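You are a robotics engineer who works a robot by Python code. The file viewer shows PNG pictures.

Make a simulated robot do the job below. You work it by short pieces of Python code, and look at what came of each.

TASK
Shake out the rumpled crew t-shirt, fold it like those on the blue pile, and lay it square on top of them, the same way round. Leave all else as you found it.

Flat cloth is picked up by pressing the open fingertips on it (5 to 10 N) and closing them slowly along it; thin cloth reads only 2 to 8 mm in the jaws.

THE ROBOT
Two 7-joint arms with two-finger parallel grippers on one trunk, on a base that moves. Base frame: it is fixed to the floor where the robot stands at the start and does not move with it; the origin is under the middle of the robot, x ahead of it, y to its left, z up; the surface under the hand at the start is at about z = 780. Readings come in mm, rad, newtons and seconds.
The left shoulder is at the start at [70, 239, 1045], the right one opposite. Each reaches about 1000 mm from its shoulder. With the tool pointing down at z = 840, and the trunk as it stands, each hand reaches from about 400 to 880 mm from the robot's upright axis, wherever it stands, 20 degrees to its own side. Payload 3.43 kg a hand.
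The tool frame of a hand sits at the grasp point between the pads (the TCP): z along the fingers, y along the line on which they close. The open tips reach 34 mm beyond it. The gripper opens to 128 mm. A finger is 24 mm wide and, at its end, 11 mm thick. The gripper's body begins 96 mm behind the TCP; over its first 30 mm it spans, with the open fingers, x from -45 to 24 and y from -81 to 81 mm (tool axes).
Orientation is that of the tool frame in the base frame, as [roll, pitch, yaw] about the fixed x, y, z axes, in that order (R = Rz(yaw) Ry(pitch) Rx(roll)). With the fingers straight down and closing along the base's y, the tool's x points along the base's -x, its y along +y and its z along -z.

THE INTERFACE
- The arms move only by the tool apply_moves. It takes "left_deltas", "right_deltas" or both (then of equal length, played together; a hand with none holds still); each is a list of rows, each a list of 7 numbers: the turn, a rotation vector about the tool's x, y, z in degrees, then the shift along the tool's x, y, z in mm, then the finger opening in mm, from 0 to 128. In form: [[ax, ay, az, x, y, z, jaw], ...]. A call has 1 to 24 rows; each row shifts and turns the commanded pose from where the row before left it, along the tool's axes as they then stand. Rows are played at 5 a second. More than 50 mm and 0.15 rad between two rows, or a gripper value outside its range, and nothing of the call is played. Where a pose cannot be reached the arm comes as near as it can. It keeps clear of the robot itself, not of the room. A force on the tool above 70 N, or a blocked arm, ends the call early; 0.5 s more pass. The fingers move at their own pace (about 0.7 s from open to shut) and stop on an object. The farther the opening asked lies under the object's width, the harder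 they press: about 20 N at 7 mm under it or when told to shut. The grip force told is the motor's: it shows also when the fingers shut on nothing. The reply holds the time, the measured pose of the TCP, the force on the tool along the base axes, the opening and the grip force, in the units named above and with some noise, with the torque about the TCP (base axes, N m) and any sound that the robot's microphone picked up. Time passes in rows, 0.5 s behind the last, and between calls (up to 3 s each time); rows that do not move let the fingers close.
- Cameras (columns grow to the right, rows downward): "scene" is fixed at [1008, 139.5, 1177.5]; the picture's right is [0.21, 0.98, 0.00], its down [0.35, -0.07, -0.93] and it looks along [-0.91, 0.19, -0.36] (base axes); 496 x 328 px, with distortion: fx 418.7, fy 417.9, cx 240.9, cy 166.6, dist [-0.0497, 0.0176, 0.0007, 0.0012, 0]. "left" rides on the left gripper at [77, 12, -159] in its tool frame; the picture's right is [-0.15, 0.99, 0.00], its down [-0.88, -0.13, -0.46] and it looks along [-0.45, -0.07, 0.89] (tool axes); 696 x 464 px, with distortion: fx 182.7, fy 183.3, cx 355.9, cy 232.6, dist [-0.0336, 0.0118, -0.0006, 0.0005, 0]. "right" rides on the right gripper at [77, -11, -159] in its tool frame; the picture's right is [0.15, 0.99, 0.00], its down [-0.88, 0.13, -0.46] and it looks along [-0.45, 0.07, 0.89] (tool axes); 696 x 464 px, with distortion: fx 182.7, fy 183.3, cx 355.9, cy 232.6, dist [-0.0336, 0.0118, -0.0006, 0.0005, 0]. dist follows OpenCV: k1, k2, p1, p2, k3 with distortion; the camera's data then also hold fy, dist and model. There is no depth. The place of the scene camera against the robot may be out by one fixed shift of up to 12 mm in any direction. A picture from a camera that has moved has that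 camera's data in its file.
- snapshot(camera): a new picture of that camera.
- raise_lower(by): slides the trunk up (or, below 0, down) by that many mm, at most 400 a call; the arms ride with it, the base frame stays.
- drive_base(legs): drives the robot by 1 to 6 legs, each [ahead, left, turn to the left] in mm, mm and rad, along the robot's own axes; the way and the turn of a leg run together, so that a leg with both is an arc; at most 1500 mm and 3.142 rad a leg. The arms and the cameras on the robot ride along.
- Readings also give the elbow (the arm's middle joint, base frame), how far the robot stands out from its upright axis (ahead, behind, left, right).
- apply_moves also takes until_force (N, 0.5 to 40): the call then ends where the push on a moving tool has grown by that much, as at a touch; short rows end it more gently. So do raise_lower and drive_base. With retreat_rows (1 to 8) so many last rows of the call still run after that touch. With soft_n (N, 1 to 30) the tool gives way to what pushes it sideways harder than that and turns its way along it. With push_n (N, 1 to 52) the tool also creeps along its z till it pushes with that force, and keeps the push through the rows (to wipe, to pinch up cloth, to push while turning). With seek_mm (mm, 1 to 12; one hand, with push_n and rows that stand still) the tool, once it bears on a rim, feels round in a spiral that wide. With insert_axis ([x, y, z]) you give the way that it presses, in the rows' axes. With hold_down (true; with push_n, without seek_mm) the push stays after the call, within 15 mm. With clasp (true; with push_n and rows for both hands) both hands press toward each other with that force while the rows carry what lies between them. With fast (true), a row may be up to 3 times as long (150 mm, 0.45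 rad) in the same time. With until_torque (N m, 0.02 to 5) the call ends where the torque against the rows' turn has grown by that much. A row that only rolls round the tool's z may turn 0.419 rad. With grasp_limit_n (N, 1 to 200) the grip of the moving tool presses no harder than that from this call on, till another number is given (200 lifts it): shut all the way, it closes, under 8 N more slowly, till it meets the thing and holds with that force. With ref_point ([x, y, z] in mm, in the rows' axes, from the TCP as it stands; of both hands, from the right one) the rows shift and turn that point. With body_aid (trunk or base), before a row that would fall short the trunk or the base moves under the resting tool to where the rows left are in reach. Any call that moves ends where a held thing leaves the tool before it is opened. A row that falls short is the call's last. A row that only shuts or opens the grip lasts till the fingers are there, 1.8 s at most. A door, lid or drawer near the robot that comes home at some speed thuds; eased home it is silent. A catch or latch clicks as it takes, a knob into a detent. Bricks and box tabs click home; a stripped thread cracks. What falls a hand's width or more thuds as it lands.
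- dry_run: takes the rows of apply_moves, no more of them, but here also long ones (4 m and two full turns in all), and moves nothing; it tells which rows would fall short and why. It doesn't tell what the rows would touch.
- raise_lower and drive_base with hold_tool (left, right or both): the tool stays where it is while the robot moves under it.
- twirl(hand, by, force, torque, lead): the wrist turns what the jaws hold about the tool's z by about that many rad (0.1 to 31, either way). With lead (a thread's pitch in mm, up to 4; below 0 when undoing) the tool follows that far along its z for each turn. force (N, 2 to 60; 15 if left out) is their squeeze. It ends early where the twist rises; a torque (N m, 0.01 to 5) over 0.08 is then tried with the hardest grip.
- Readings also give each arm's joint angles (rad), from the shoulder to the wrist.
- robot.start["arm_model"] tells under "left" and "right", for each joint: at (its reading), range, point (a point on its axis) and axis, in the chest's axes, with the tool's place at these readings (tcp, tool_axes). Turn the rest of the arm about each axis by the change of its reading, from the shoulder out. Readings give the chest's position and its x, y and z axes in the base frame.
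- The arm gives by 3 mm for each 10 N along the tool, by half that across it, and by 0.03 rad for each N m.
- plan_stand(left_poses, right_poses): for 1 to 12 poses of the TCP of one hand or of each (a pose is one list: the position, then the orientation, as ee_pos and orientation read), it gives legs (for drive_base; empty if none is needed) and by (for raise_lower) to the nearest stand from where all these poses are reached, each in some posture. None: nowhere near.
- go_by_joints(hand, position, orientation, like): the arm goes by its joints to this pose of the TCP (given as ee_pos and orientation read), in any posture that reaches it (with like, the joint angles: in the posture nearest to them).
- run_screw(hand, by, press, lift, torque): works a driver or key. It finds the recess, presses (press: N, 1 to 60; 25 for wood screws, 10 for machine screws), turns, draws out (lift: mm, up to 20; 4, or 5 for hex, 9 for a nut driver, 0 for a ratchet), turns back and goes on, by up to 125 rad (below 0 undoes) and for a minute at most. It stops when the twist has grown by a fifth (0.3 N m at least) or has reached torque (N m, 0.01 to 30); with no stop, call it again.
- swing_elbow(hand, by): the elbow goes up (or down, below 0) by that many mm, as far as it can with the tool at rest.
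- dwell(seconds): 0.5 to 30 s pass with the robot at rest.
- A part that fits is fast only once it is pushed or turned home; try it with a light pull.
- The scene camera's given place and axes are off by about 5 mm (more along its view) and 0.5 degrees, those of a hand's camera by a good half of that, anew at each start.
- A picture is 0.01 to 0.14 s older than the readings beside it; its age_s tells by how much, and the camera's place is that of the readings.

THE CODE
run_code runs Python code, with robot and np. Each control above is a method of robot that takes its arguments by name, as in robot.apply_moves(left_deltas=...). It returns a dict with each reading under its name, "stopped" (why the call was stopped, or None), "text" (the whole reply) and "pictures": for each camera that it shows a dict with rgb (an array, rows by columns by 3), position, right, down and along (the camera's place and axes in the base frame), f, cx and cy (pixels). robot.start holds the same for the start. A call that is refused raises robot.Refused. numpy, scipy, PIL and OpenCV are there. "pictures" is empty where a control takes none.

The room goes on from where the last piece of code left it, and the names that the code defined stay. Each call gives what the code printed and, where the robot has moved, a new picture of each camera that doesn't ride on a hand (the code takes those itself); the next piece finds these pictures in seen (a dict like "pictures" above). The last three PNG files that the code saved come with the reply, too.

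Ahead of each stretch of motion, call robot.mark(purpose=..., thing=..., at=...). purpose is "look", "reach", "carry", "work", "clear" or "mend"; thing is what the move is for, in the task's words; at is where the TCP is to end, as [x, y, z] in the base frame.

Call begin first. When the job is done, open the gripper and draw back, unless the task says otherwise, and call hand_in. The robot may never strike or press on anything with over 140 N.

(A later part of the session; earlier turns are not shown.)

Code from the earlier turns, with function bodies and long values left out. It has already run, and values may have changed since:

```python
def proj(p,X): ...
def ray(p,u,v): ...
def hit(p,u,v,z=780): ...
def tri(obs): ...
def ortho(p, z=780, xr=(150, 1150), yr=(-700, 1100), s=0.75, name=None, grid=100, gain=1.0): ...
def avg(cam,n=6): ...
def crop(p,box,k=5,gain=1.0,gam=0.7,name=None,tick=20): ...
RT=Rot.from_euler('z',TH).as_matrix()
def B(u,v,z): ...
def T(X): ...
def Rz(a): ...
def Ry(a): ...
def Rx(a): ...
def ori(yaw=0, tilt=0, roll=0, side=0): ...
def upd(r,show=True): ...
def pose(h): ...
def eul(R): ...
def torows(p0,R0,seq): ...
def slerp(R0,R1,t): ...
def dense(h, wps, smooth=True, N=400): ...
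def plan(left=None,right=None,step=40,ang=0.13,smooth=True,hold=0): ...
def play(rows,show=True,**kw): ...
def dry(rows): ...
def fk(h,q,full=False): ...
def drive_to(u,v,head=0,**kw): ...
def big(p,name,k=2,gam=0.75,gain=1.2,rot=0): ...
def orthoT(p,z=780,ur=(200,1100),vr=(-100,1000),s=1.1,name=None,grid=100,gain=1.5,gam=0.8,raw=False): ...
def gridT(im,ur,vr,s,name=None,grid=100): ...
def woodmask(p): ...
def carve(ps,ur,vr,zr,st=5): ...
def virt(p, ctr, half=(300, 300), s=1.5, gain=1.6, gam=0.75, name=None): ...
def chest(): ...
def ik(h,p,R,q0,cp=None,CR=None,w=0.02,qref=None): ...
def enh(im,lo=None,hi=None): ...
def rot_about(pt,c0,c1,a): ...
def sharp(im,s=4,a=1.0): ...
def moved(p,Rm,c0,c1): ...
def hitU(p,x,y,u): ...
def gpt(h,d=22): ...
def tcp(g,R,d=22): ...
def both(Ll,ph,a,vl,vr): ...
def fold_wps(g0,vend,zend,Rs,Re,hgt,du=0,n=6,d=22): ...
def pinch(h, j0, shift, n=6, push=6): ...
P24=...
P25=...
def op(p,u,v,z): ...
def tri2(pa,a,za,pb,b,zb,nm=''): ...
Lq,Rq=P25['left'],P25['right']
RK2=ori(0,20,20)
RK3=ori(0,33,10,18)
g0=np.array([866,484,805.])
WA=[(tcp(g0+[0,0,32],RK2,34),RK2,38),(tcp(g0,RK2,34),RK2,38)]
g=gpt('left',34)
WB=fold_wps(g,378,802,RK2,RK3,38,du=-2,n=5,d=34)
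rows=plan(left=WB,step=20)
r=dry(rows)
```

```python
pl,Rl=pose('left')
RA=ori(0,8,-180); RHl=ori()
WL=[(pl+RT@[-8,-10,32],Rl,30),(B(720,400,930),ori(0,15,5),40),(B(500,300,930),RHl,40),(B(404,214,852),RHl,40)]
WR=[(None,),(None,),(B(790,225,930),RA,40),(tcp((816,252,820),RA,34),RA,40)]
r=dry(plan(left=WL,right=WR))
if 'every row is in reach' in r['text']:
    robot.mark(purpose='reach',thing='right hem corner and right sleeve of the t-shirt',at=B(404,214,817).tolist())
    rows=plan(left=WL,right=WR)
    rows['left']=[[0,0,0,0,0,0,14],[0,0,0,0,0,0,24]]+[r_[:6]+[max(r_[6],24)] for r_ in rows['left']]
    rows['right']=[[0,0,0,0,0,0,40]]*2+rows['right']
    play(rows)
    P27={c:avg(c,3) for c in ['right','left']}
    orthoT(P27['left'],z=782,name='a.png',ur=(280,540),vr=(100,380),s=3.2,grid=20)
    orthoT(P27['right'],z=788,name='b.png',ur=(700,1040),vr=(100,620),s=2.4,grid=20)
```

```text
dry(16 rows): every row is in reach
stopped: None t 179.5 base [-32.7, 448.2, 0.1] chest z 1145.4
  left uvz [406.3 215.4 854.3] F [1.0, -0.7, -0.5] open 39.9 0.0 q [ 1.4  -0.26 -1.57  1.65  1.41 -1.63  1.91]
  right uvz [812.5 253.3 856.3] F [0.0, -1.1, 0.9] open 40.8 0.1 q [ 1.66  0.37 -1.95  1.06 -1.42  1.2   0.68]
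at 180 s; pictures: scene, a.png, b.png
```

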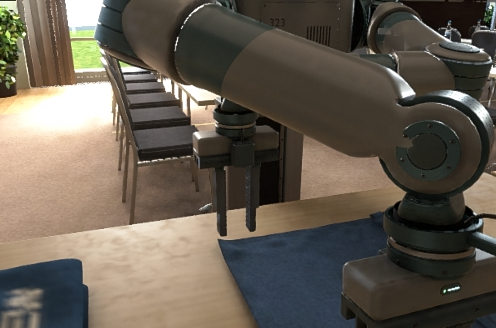

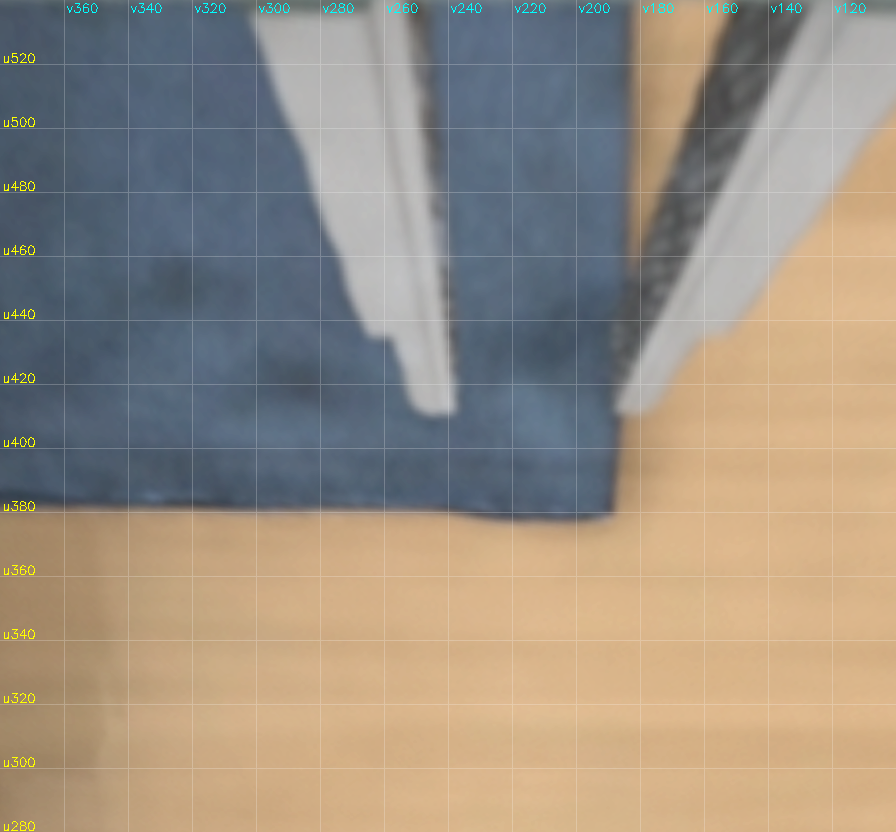

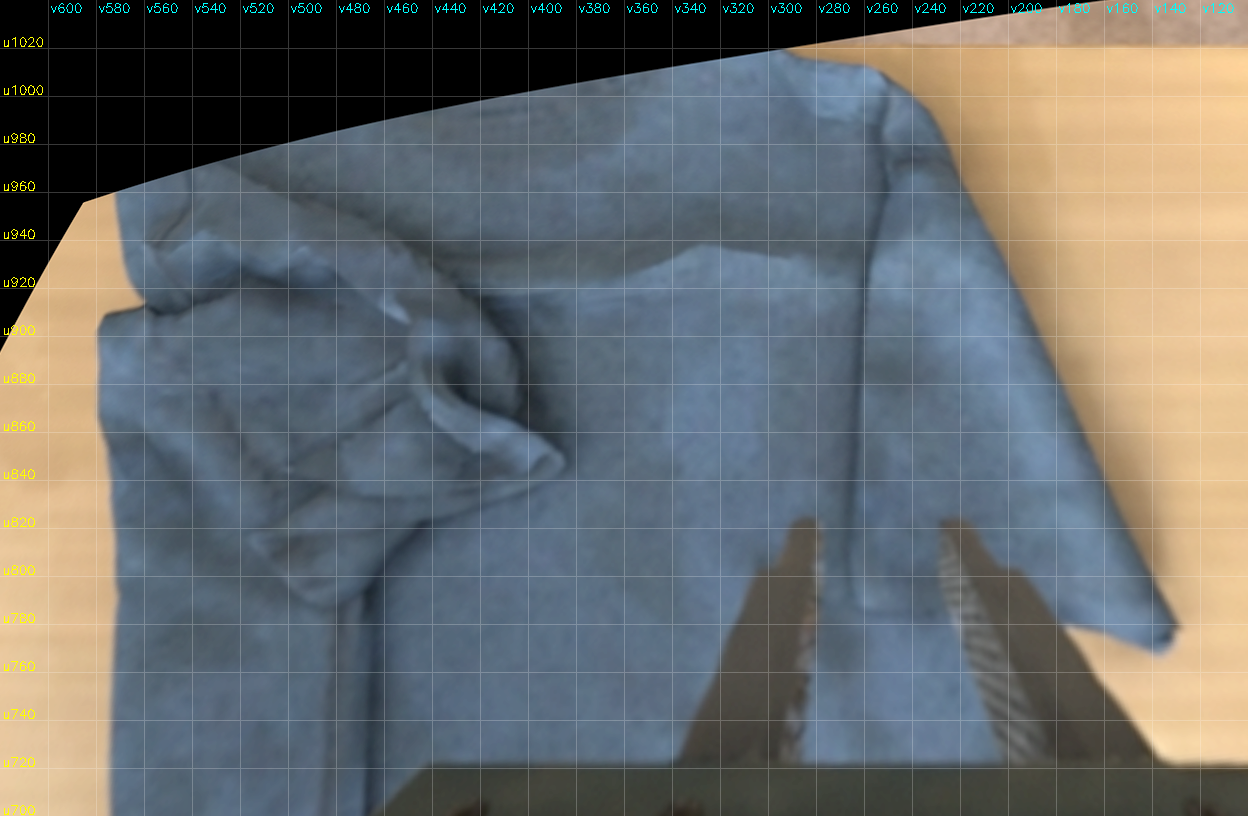

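```python
robot.mark(purpose='reach',thing='right hem corner and right sleeve of the t-shirt',at=B(403,213,817).tolist())
play(plan(left=[(B(403,213,824),RHl,40)],right=[(tcp((816,251,798),RA,34),RA,40)],step=15),show=False)
r=play(plan(left=[(B(403,213,808),RHl,40)],step=5),until_force=4)
if r['stopped']: pinch('left',40,(0,17,0))
r=play(plan(right=[(tcp((816,251,778),RA,34),RA,40)],step=3),until_force=2)
if r['stopped']: pinch('right',40,(0,-17,0),push=3)
P28={c:avg(c,3) for c in ['right','left']}
orthoT(P28['left'],z=782,name='a.png',ur=(280,540),vr=(100,380),s=3.2,grid=20)
orthoT(P28['right'],z=788,name='b.png',ur=(720,1020),vr=(100,420),s=3.2,grid=20);
```

```text
stopped: stopped in row 4 (left hand): the force on the tool changed by as much as was asked; the commanded pose now lies on the row's line, as far along as the tool got t 182.9 base [-32.7, 448.2, 0.1] chest z 1146.2
  left uvz [401.6 211.9 817.2] F [-0.1, 0.0, 1.0] open 39.9 0.6 q [ 1.35 -0.27 -1.63  1.62  1.36 -1.59  1.9 ]
  right uvz [811.3 250.1 830.3] F [-0.7, 0.7, 0.6] open 40.8 0.0 q [ 1.62  0.37 -1.96  1.05 -1.43  1.18  0.67]
stopped: None t 184.9 base [-32.7, 448.1, 0.1] chest z 1146.4
  left uvz [401.9 228.  817.3] F [0.2, -1.7, 6.8] open 4.4 6.5 q [ 1.35 -0.24 -1.63  1.68  1.35 -1.59  1.92]
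  right uvz [810.2 251.1 831.1] F [0.0, -0.6, 0.5] open 40.8 0.1 q [ 1.62  0.37 -1.96  1.05 -1.43  1.18  0.67]
stopped: stopped in row 8 (right hand): the force on the tool changed by as much as was asked; the commanded pose now lies on the row's line, as far along as the tool got t 186.9 base [-32.7, 448.2, 0.1] chest z 1146.3
  left uvz [402.3 228.5 817.8] F [-0.1, -0.3, 0.5] open 3.8 6.2 q [ 1.35 -0.24 -1.62  1.68  1.35 -1.59  1.91]
  right uvz [811.7 250.6 821. ] F [-0.6, 0.0, 2.1] open 40.7 0.1 q [ 1.61  0.36 -1.96  1.03 -1.43  1.16  0.66]
stopped: None t 188.9 base [-32.7, 448.2, 0.1] chest z 1146.4
  left uvz [402.8 227.9 817.7] F [1.0, -0.7, 1.4] open 3.8 6.4 q [ 1.35 -0.24 -1.62  1.68  1.35 -1.59  1.91]
  right uvz [812.2 234.8 818.3] F [-0.2, 0.7, 3.0] open 2.5 20.5 q [ 1.61  0.39 -1.96  1.04 -1.44  1.16  0.64]
at 189 s; pictures: scene, a.png, b.png
```

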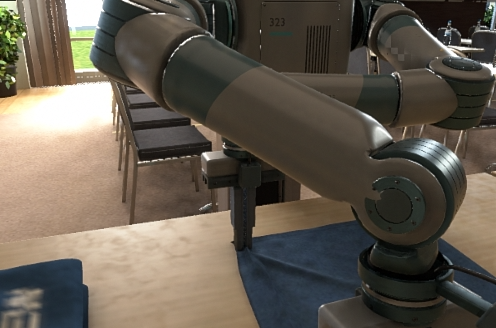

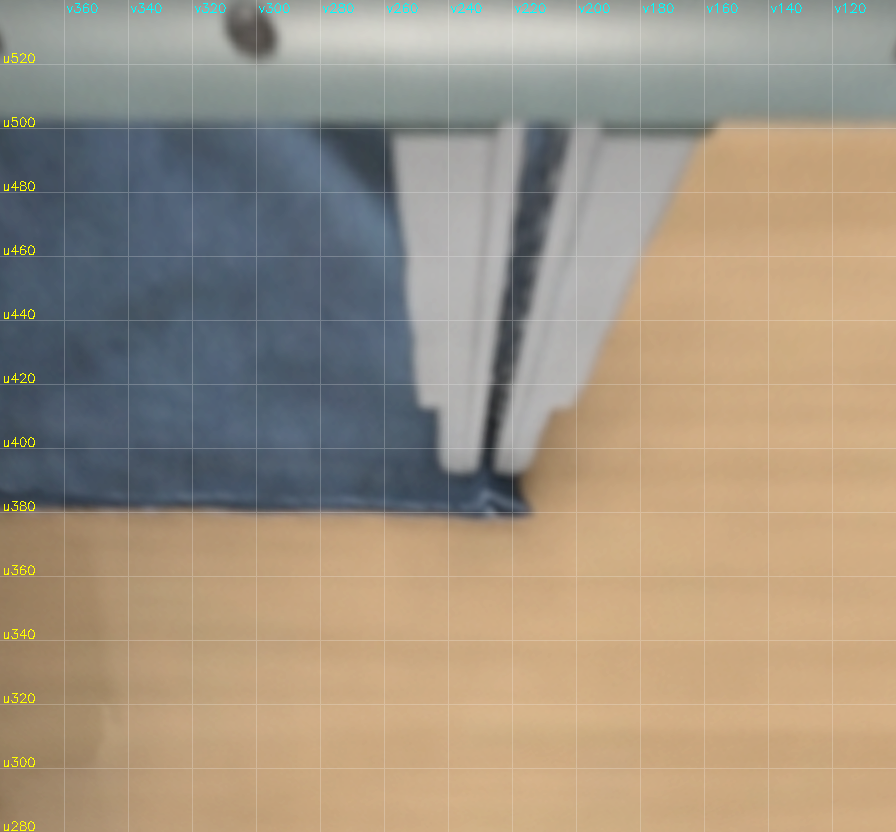

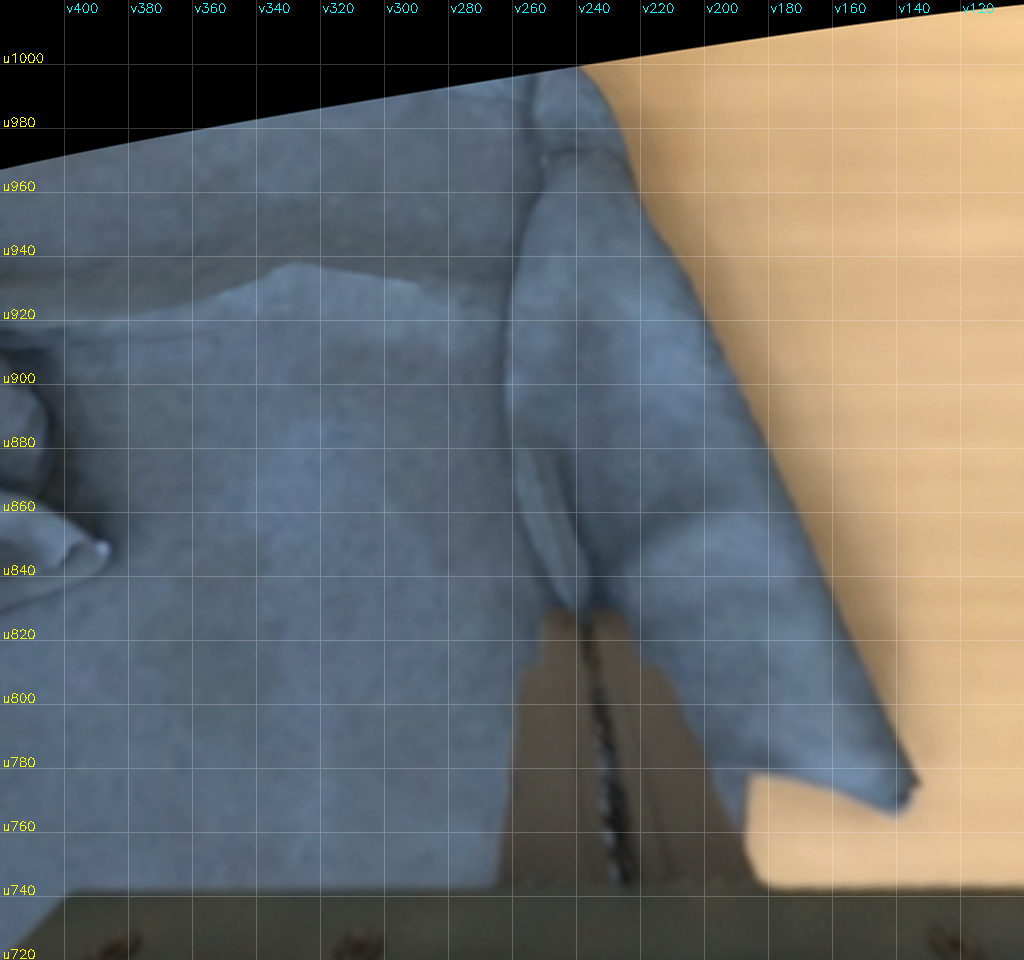

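```python
gl=gpt('left',34); gr=gpt('right',34); print(gl,gr)
RA2=ori(0,15,-232,-8); RHl2=ori(0,0,0,-15)
pr_=[(822,232,835),(832,250,885),(838,300,905),(843,365,885),(846,410,845),(846,428,812)]
pl_=[(402,232,806),(402,252,826),(402,285,833),(402,316,826),(402,334,812),(402,340,797)]
WR=[(tcp(g,slerp(RA,RA2,a),34),slerp(RA,RA2,a),0) for g,a in zip(pr_,[.1,.3,.55,.8,.95,1])]
WL=[(tcp(g,slerp(RHl,RHl2,a),34),slerp(RHl,RHl2,a),0) for g,a in zip(pl_,[.1,.3,.55,.8,.95,1])]
rows=plan(left=WL,right=WR,step=24)
for h in rows: rows[h]=[[0,0,0,0,0,0,0]]+rows[h]
r=dry(rows)
if 'every row is in reach' in r['text']:
    robot.mark(purpose='work',thing='crew t-shirt (fold the right side in)',at=WR[-1][0].tolist())
    play(rows,grasp_limit_n=32)
    P29={c:avg(c,3) for c in ['right','left','scene']}
    orthoT(P29['left'],z=787,name='a.png',ur=(300,620),vr=(160,620),s=2.4,grid=20)
    orthoT(P29['right'],z=790,name='b.png',ur=(600,1060),vr=(180,620),s=2.4,grid=20)
    orthoT(P29['scene'],z=787,name='c.png',ur=(300,760),vr=(160,620),s=2,grid=20,gain=2.2)
```

```text
[402.82850345 227.93824692 783.70000597] [816.84509301 234.78764354 784.61395045]
dry(16 rows): every row is in reach
stopped: None t 193.5 base [-32.7, 448.2, 0.1] chest z 1146.0
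  left uvz [400.9 349.4 829.9] F [0.4, 0.6, 0.2] open 3.8 6.3 q [ 1.28  0.18 -1.56  2.16  1.21 -1.46  1.95]
  right uvz [836.4 431.5 843.5] F [-0.3, -0.1, 0.6] open 2.5 20.8 q [ 1.61 -0.04 -2.    0.76 -1.53  1.21  1.74]
at 194 s; pictures: scene, a.png, b.png, c.png
```

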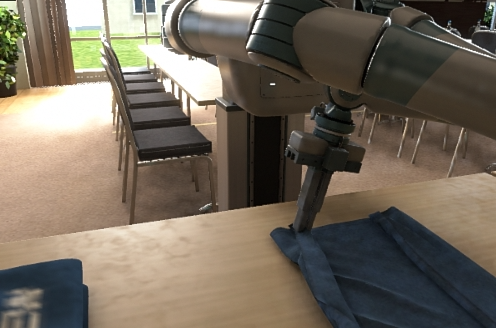

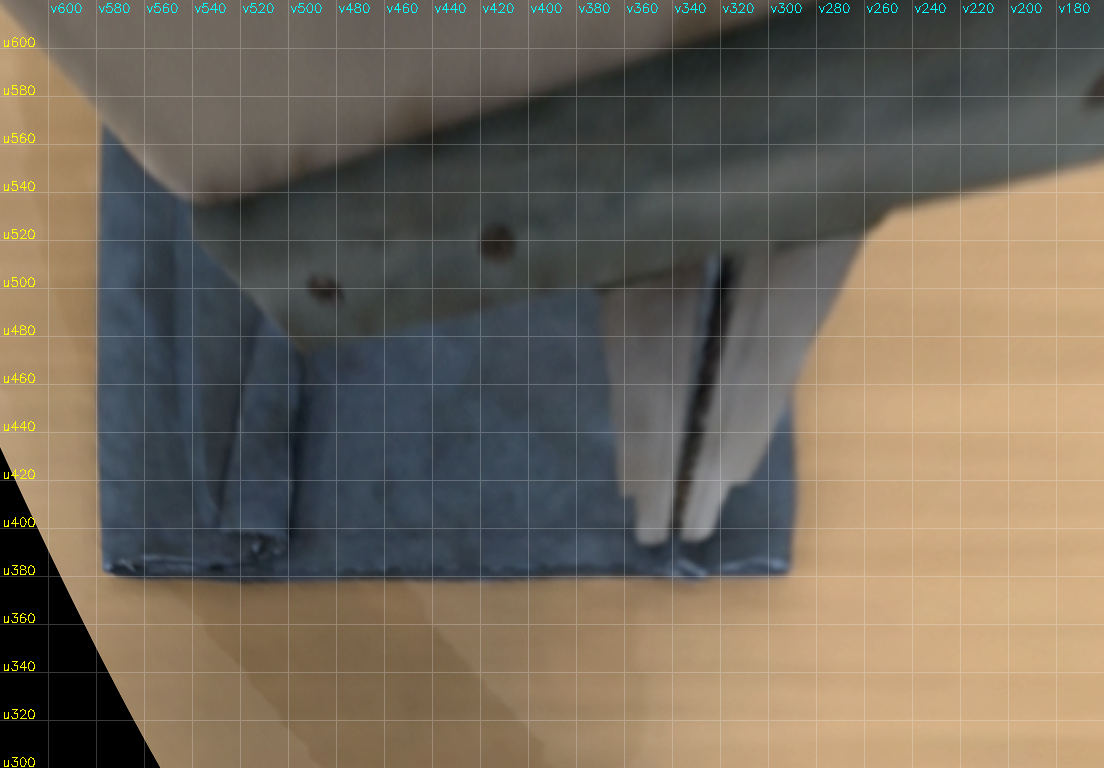

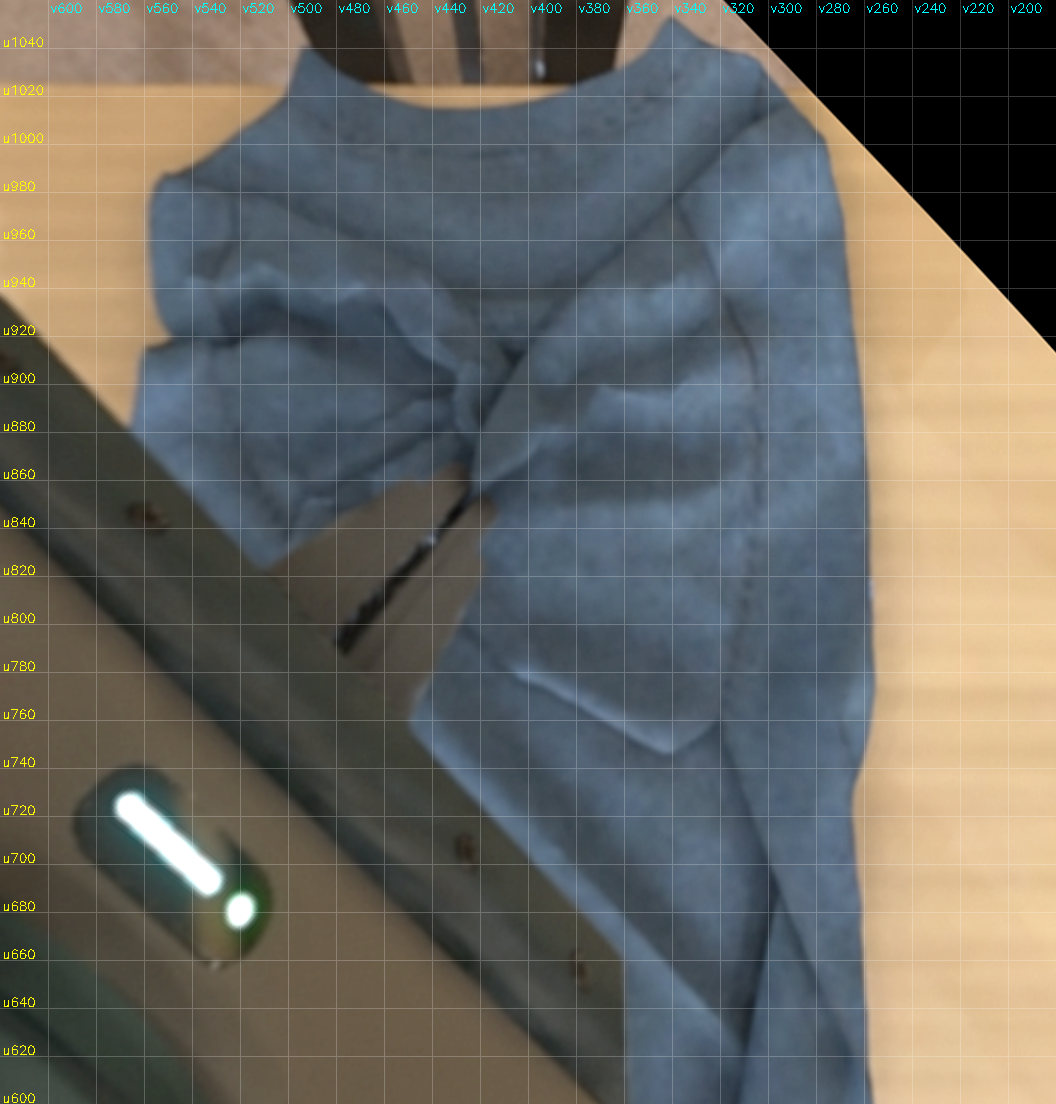

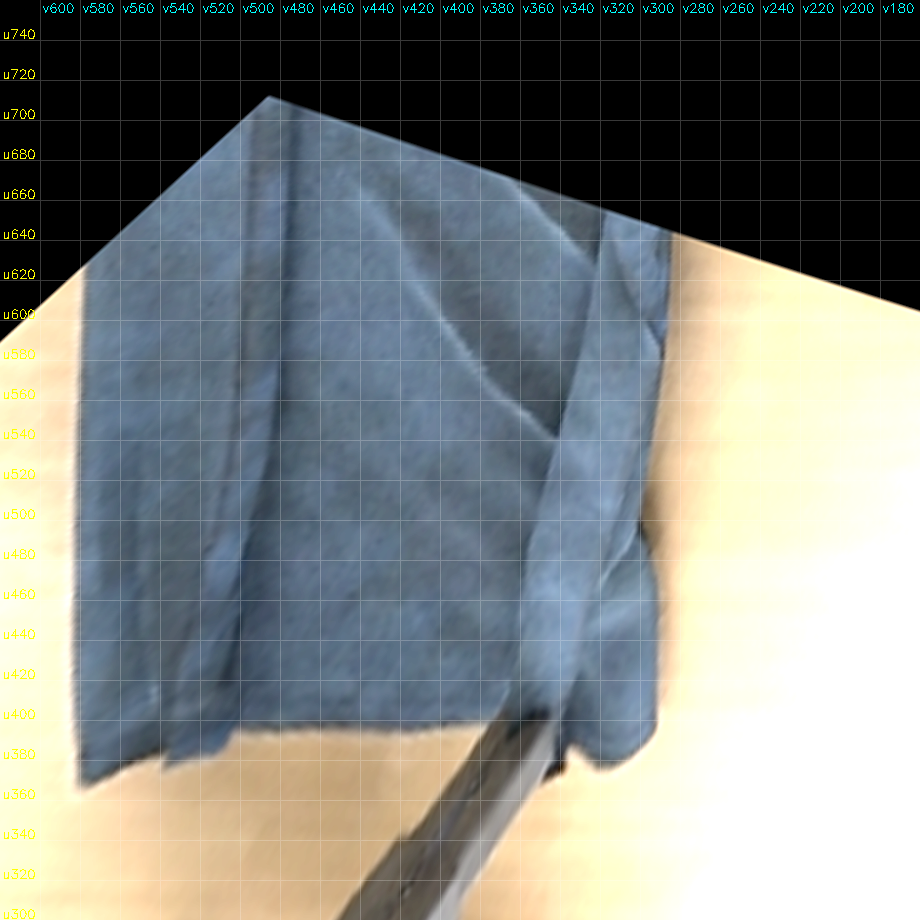

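```python
RA3=ori(0,12,-165,-25)
pr_=[(844,375,880),(843,285,922),(843,195,900),(844,140,842)]
pl_=[(402,322,820),(402,283,832),(402,246,820),(402,228,799)]
WR=[(tcp(g,slerp(RA2,RA3,a),34),slerp(RA2,RA3,a),0) for g,a in zip(pr_,[.2,.5,.8,1])]
WL=[(tcp(g,slerp(RHl2,RHl,a),34),slerp(RHl2,RHl,a),0) for g,a in zip(pl_,[.2,.5,.8,1])]
rows=plan(left=WL,right=WR,step=28)
r=dry(rows)
if 'every row is in reach' in r['text']:
    robot.mark(purpose='mend',thing='crew t-shirt (right side fold wrinkled the back)',at=WR[-1][0].tolist())
    play(rows)
    P30={c:avg(c,3) for c in ['right','left','scene']}
    orthoT(P30['right'],z=787,name='b.png',ur=(600,1060),vr=(60,620),s=2.2,grid=20)
    crop(P30['scene'],(200,180,496,328),4,2.5,name='c.png')
```

```text
dry(14 rows): every row is in reach
stopped: None t 196.9 base [-32.7, 448.2, 0.1] chest z 1147.9
  left uvz [403.3 228.7 832.4] F [1.2, 0.4, 0.6] open 3.7 6.3 q [ 1.36 -0.24 -1.6   1.69  1.37 -1.62  1.92]
  right uvz [836.7 154.2 871.4] F [0.5, 1.4, 0.3] open 2.5 20.6 q [ 1.71  0.31 -2.14  1.   -1.65  1.31  0.42]
at 197 s; pictures: scene, b.png, c.png
```

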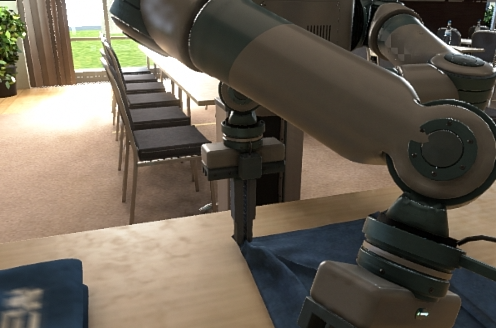

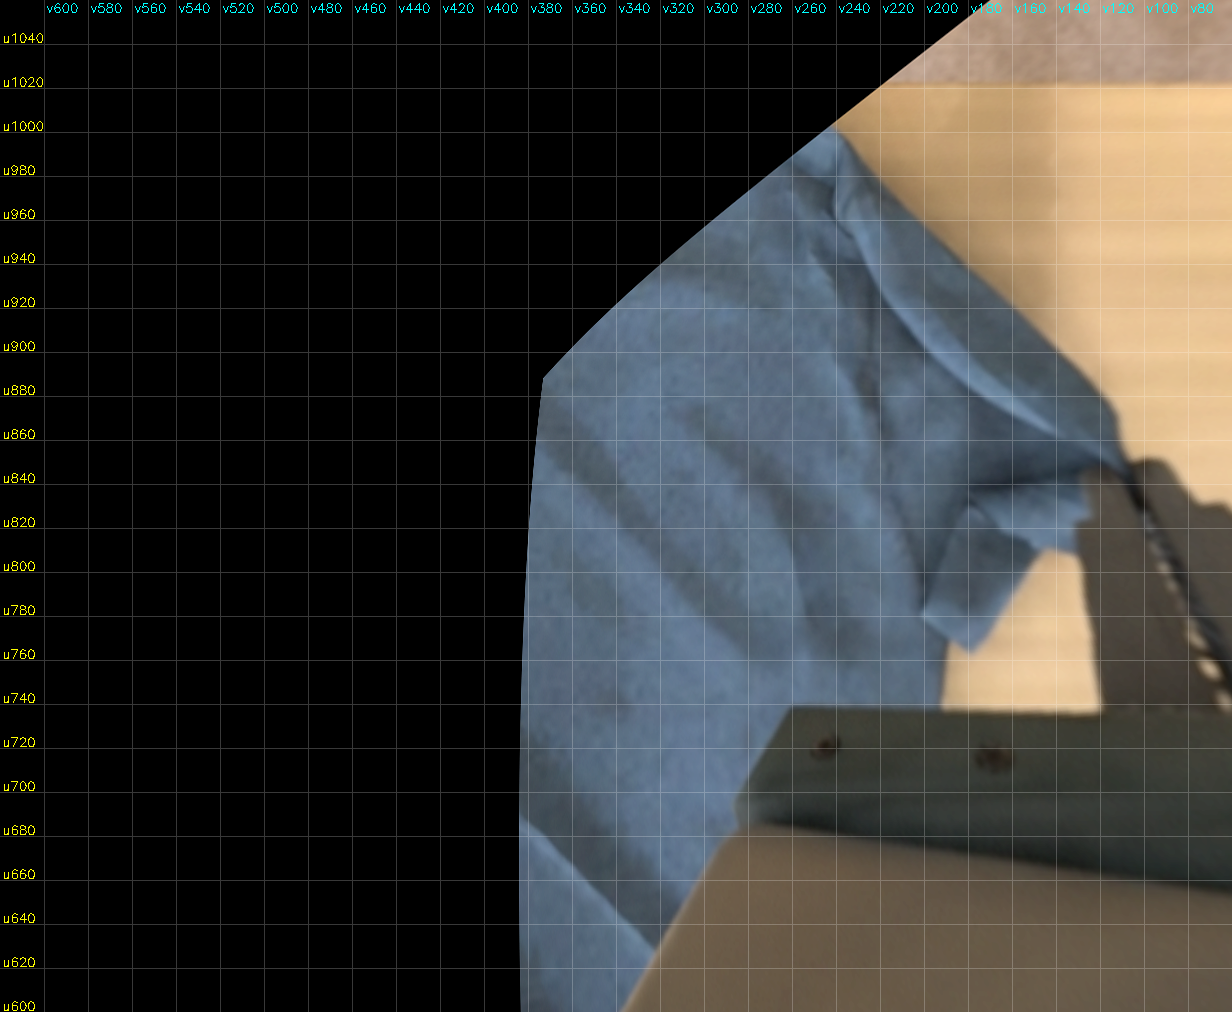

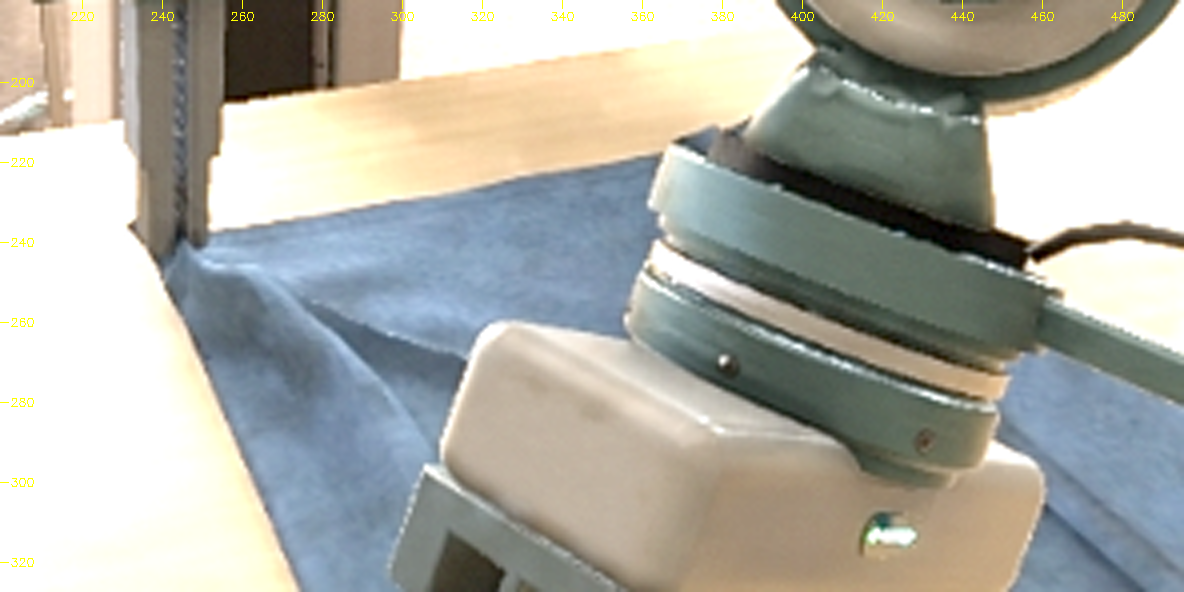

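```python
RA4=ori(0,18,-228,-5)
pr_=[(858,118,830),(860,150,895),(860,215,942),(860,290,952),(860,365,935),(860,430,890),(860,466,845),(860,474,815)]
pl_=[(403,222,797),(403,237,820),(403,262,836),(403,288,839),(403,312,833),(403,332,819),(403,341,805),(403,343,797)]
al=[0,.1,.25,.45,.65,.85,.97,1]
WR=[(tcp(g,slerp(RA3,RA4,a),34),slerp(RA3,RA4,a),0) for g,a in zip(pr_,al)]
WL=[(tcp(g,slerp(RHl,RHl2,a),34),slerp(RHl,RHl2,a),0) for g,a in zip(pl_,al)]
rows=plan(left=WL,right=WR,step=28)
r=dry(rows)
if 'every row is in reach' in r['text']:
    robot.mark(purpose='work',thing='crew t-shirt (fold the right side in)',at=WR[-1][0].tolist())
    play(rows)
    P31={c:avg(c,3) for c in ['right','left','scene']}
    orthoT(P31['left'],z=787,name='a.png',ur=(300,620),vr=(160,620),s=2.4,grid=20)
    orthoT(P31['right'],z=790,name='b.png',ur=(600,1060),vr=(180,620),s=2.4,grid=20)
    crop(P31['scene'],(230,180,496,328),5,2.5,name='c.png')
```

```text
dry(20 rows): every row is in reach
stopped: None t 202.6 base [-32.7, 448.2, 0.1] chest z 1145.5
  left uvz [402.6 348.4 829.6] F [-0.2, 0.5, 0.2] open 3.7 6.2 q [ 1.27  0.18 -1.54  2.15  1.21 -1.47  1.95]
  right uvz [852.  476.8 847.6] F [-0.7, -0.1, -0.4] open 2.5 19.6 q [ 1.59 -0.14 -2.    0.62 -1.5   1.17  1.64]
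at 203 s; pictures: scene, a.png, b.png, c.png
```

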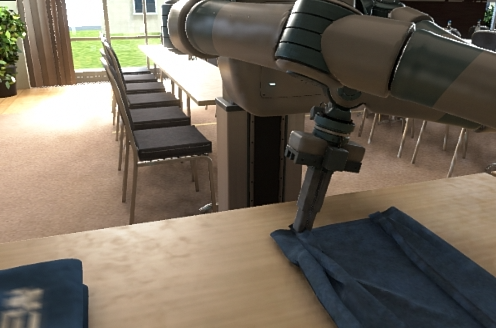

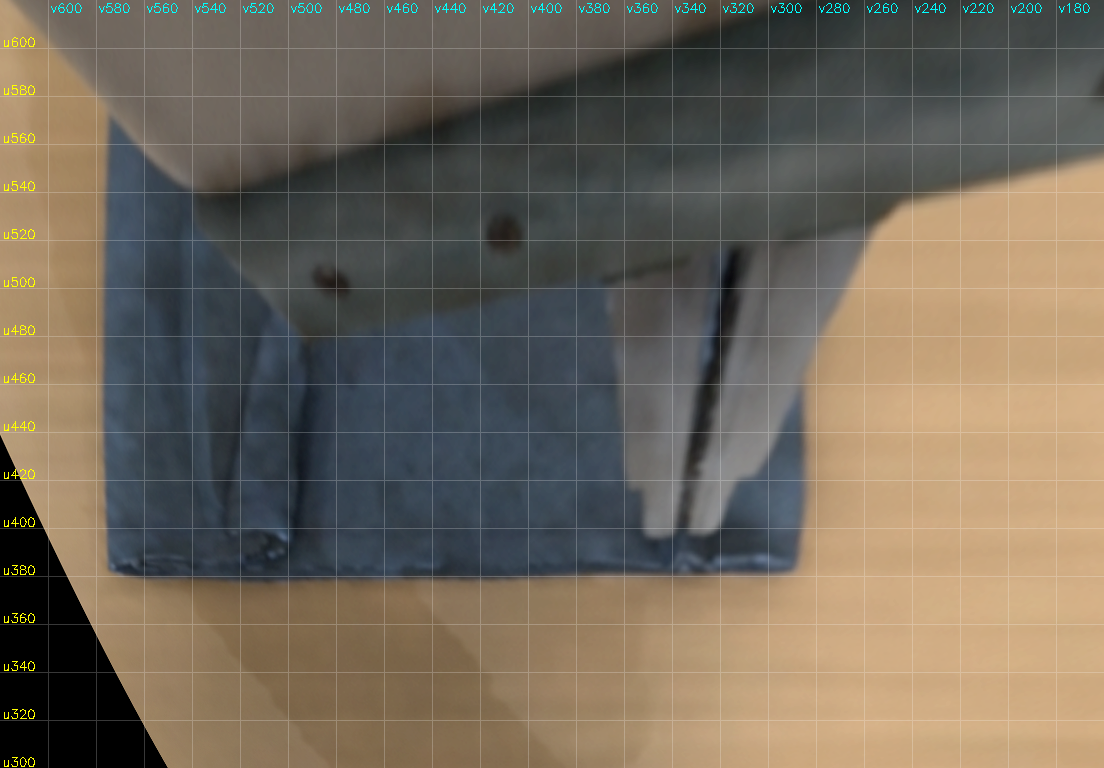

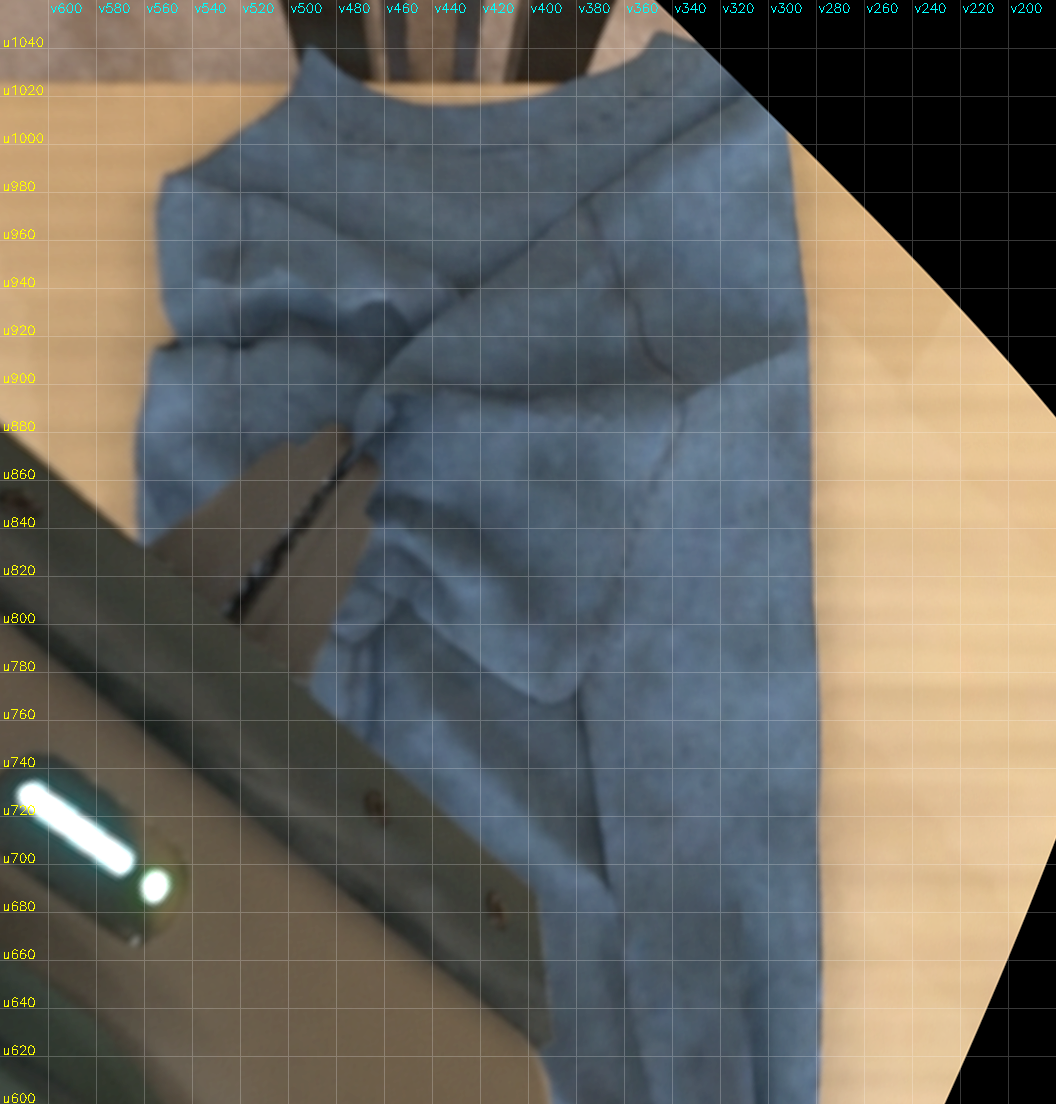

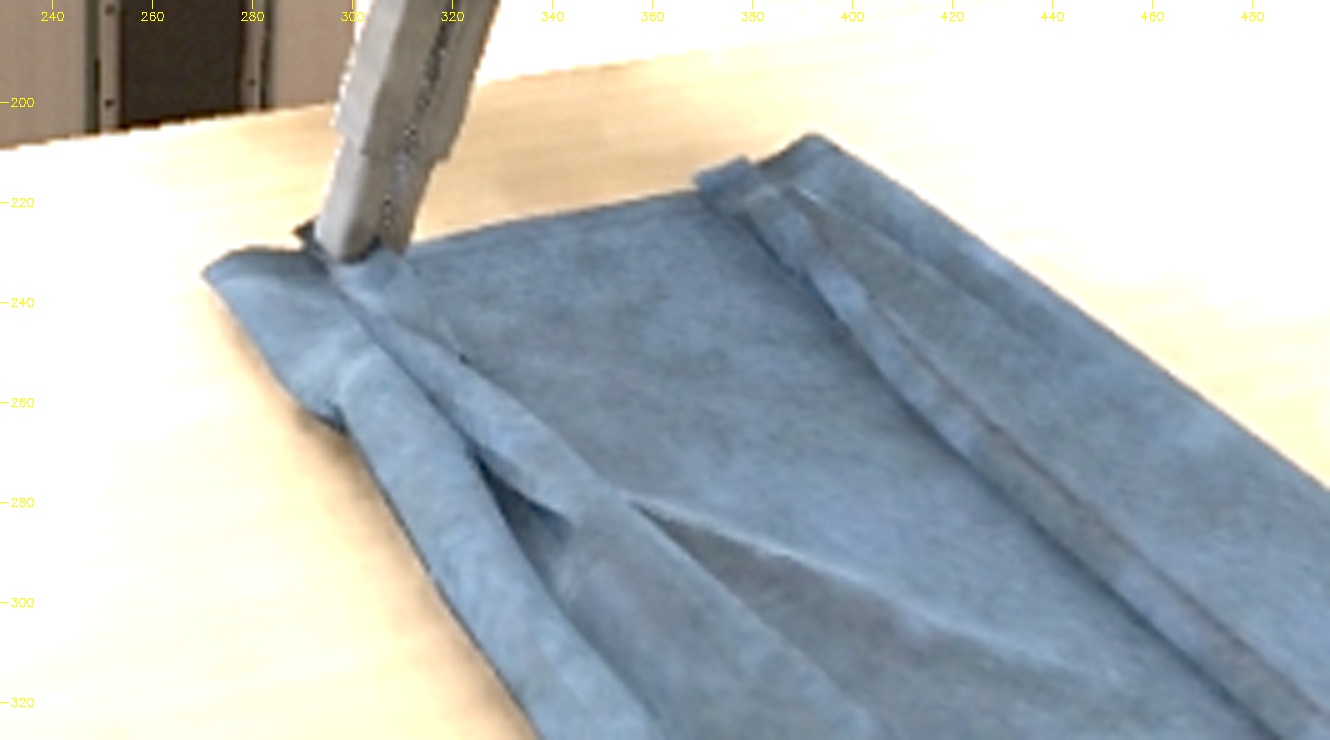

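```python
pl,Rl=pose('left'); pr,Rr=pose('right')
def lean(head,t,roll=0):  # tool pointing down, leaned by t toward heading head; closing axis level
    return ori(head,t,roll)
RVl=ori(-20,18); RVr=ori(15,18,-180)
WL=[(pl+RT@[0,13,0],Rl,0),(pl+RT@[0,15,1],Rl,22),(pl+RT@[0,34,28],Rl,28),(B(440,520,940),ori(),40),(B(560,640,1030),ori(-10,10),44),(B(720,620,1030),RVl,44)]
WR=[(pr+RT@[0,3,0],Rr,0),(pr+RT@[0,4,1],Rr,22),(pr+RT@[-6,14,30],Rr,28),(B(810,400,960),ori(5,18,-205),40),(B(770,320,1040),ori(10,18,-190),44),(B(760,300,1060),RVr,44)]
r=dry(plan(left=WL,right=WR))
if 'every row is in reach' in r['text']:
    robot.mark(purpose='clear',thing='crew t-shirt (right side fold)',at=B(760,300,1060).tolist())
    play(plan(left=WL[:2],right=WR[:2],step=7,smooth=False,hold=2),show=False)
    robot.mark(purpose='reach',thing='shoulders of the t-shirt',at=B(850,275,1060).tolist())
    play(plan(left=WL[2:],right=WR[2:],step=38))
    drive_to(95,425)
    P32={c:avg(c,4) for c in ['right','scene','left']}
    orthoT(P32['right'],z=792,name='a.png',ur=(330,1090),vr=(180,680),s=1.7,grid=50)
    orthoT(P32['left'],z=792,name='b.png',ur=(600,1090),vr=(180,680),s=2.2,grid=50)
    crop(P32['scene'],(230,180,496,328),5,2.5,name='c.png')
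```

```text
dry(16 rows): every row is in reach
stopped: None t 208.9 base [-32.7, 448.2, 0.1] chest z 1145.4
  left uvz [ 720.5  618.5 1031.8] F [-0.4, 0.4, 0.6] open 44.1 0.1 q [ 1.61  0.6  -1.32  1.62  1.43 -1.58  0.65]
  right uvz [ 759.1  298.8 1062.4] F [-0.4, 0.2, 0.2] open 44.0 0.1 q [ 1.97  0.49 -1.86  1.44 -1.4   1.28  0.67]
stopped: None t 211.0 base [52.6, 430.5, 0.105] chest z 1145.5
  left uvz [ 803.1  594.4 1031. ] F [0.1, 0.2, 0.6] open 44.1 0.1 q [ 1.61  0.6  -1.32  1.62  1.43 -1.58  0.65]
  right uvz [ 841.5  274.2 1060.9] F [0.3, 0.6, -0.3] open 44.0 0.1 q [ 1.97  0.49 -1.86  1.44 -1.4   1.28  0.67]
at 211 s; pictures: scene, a.png, b.png, c.png
```

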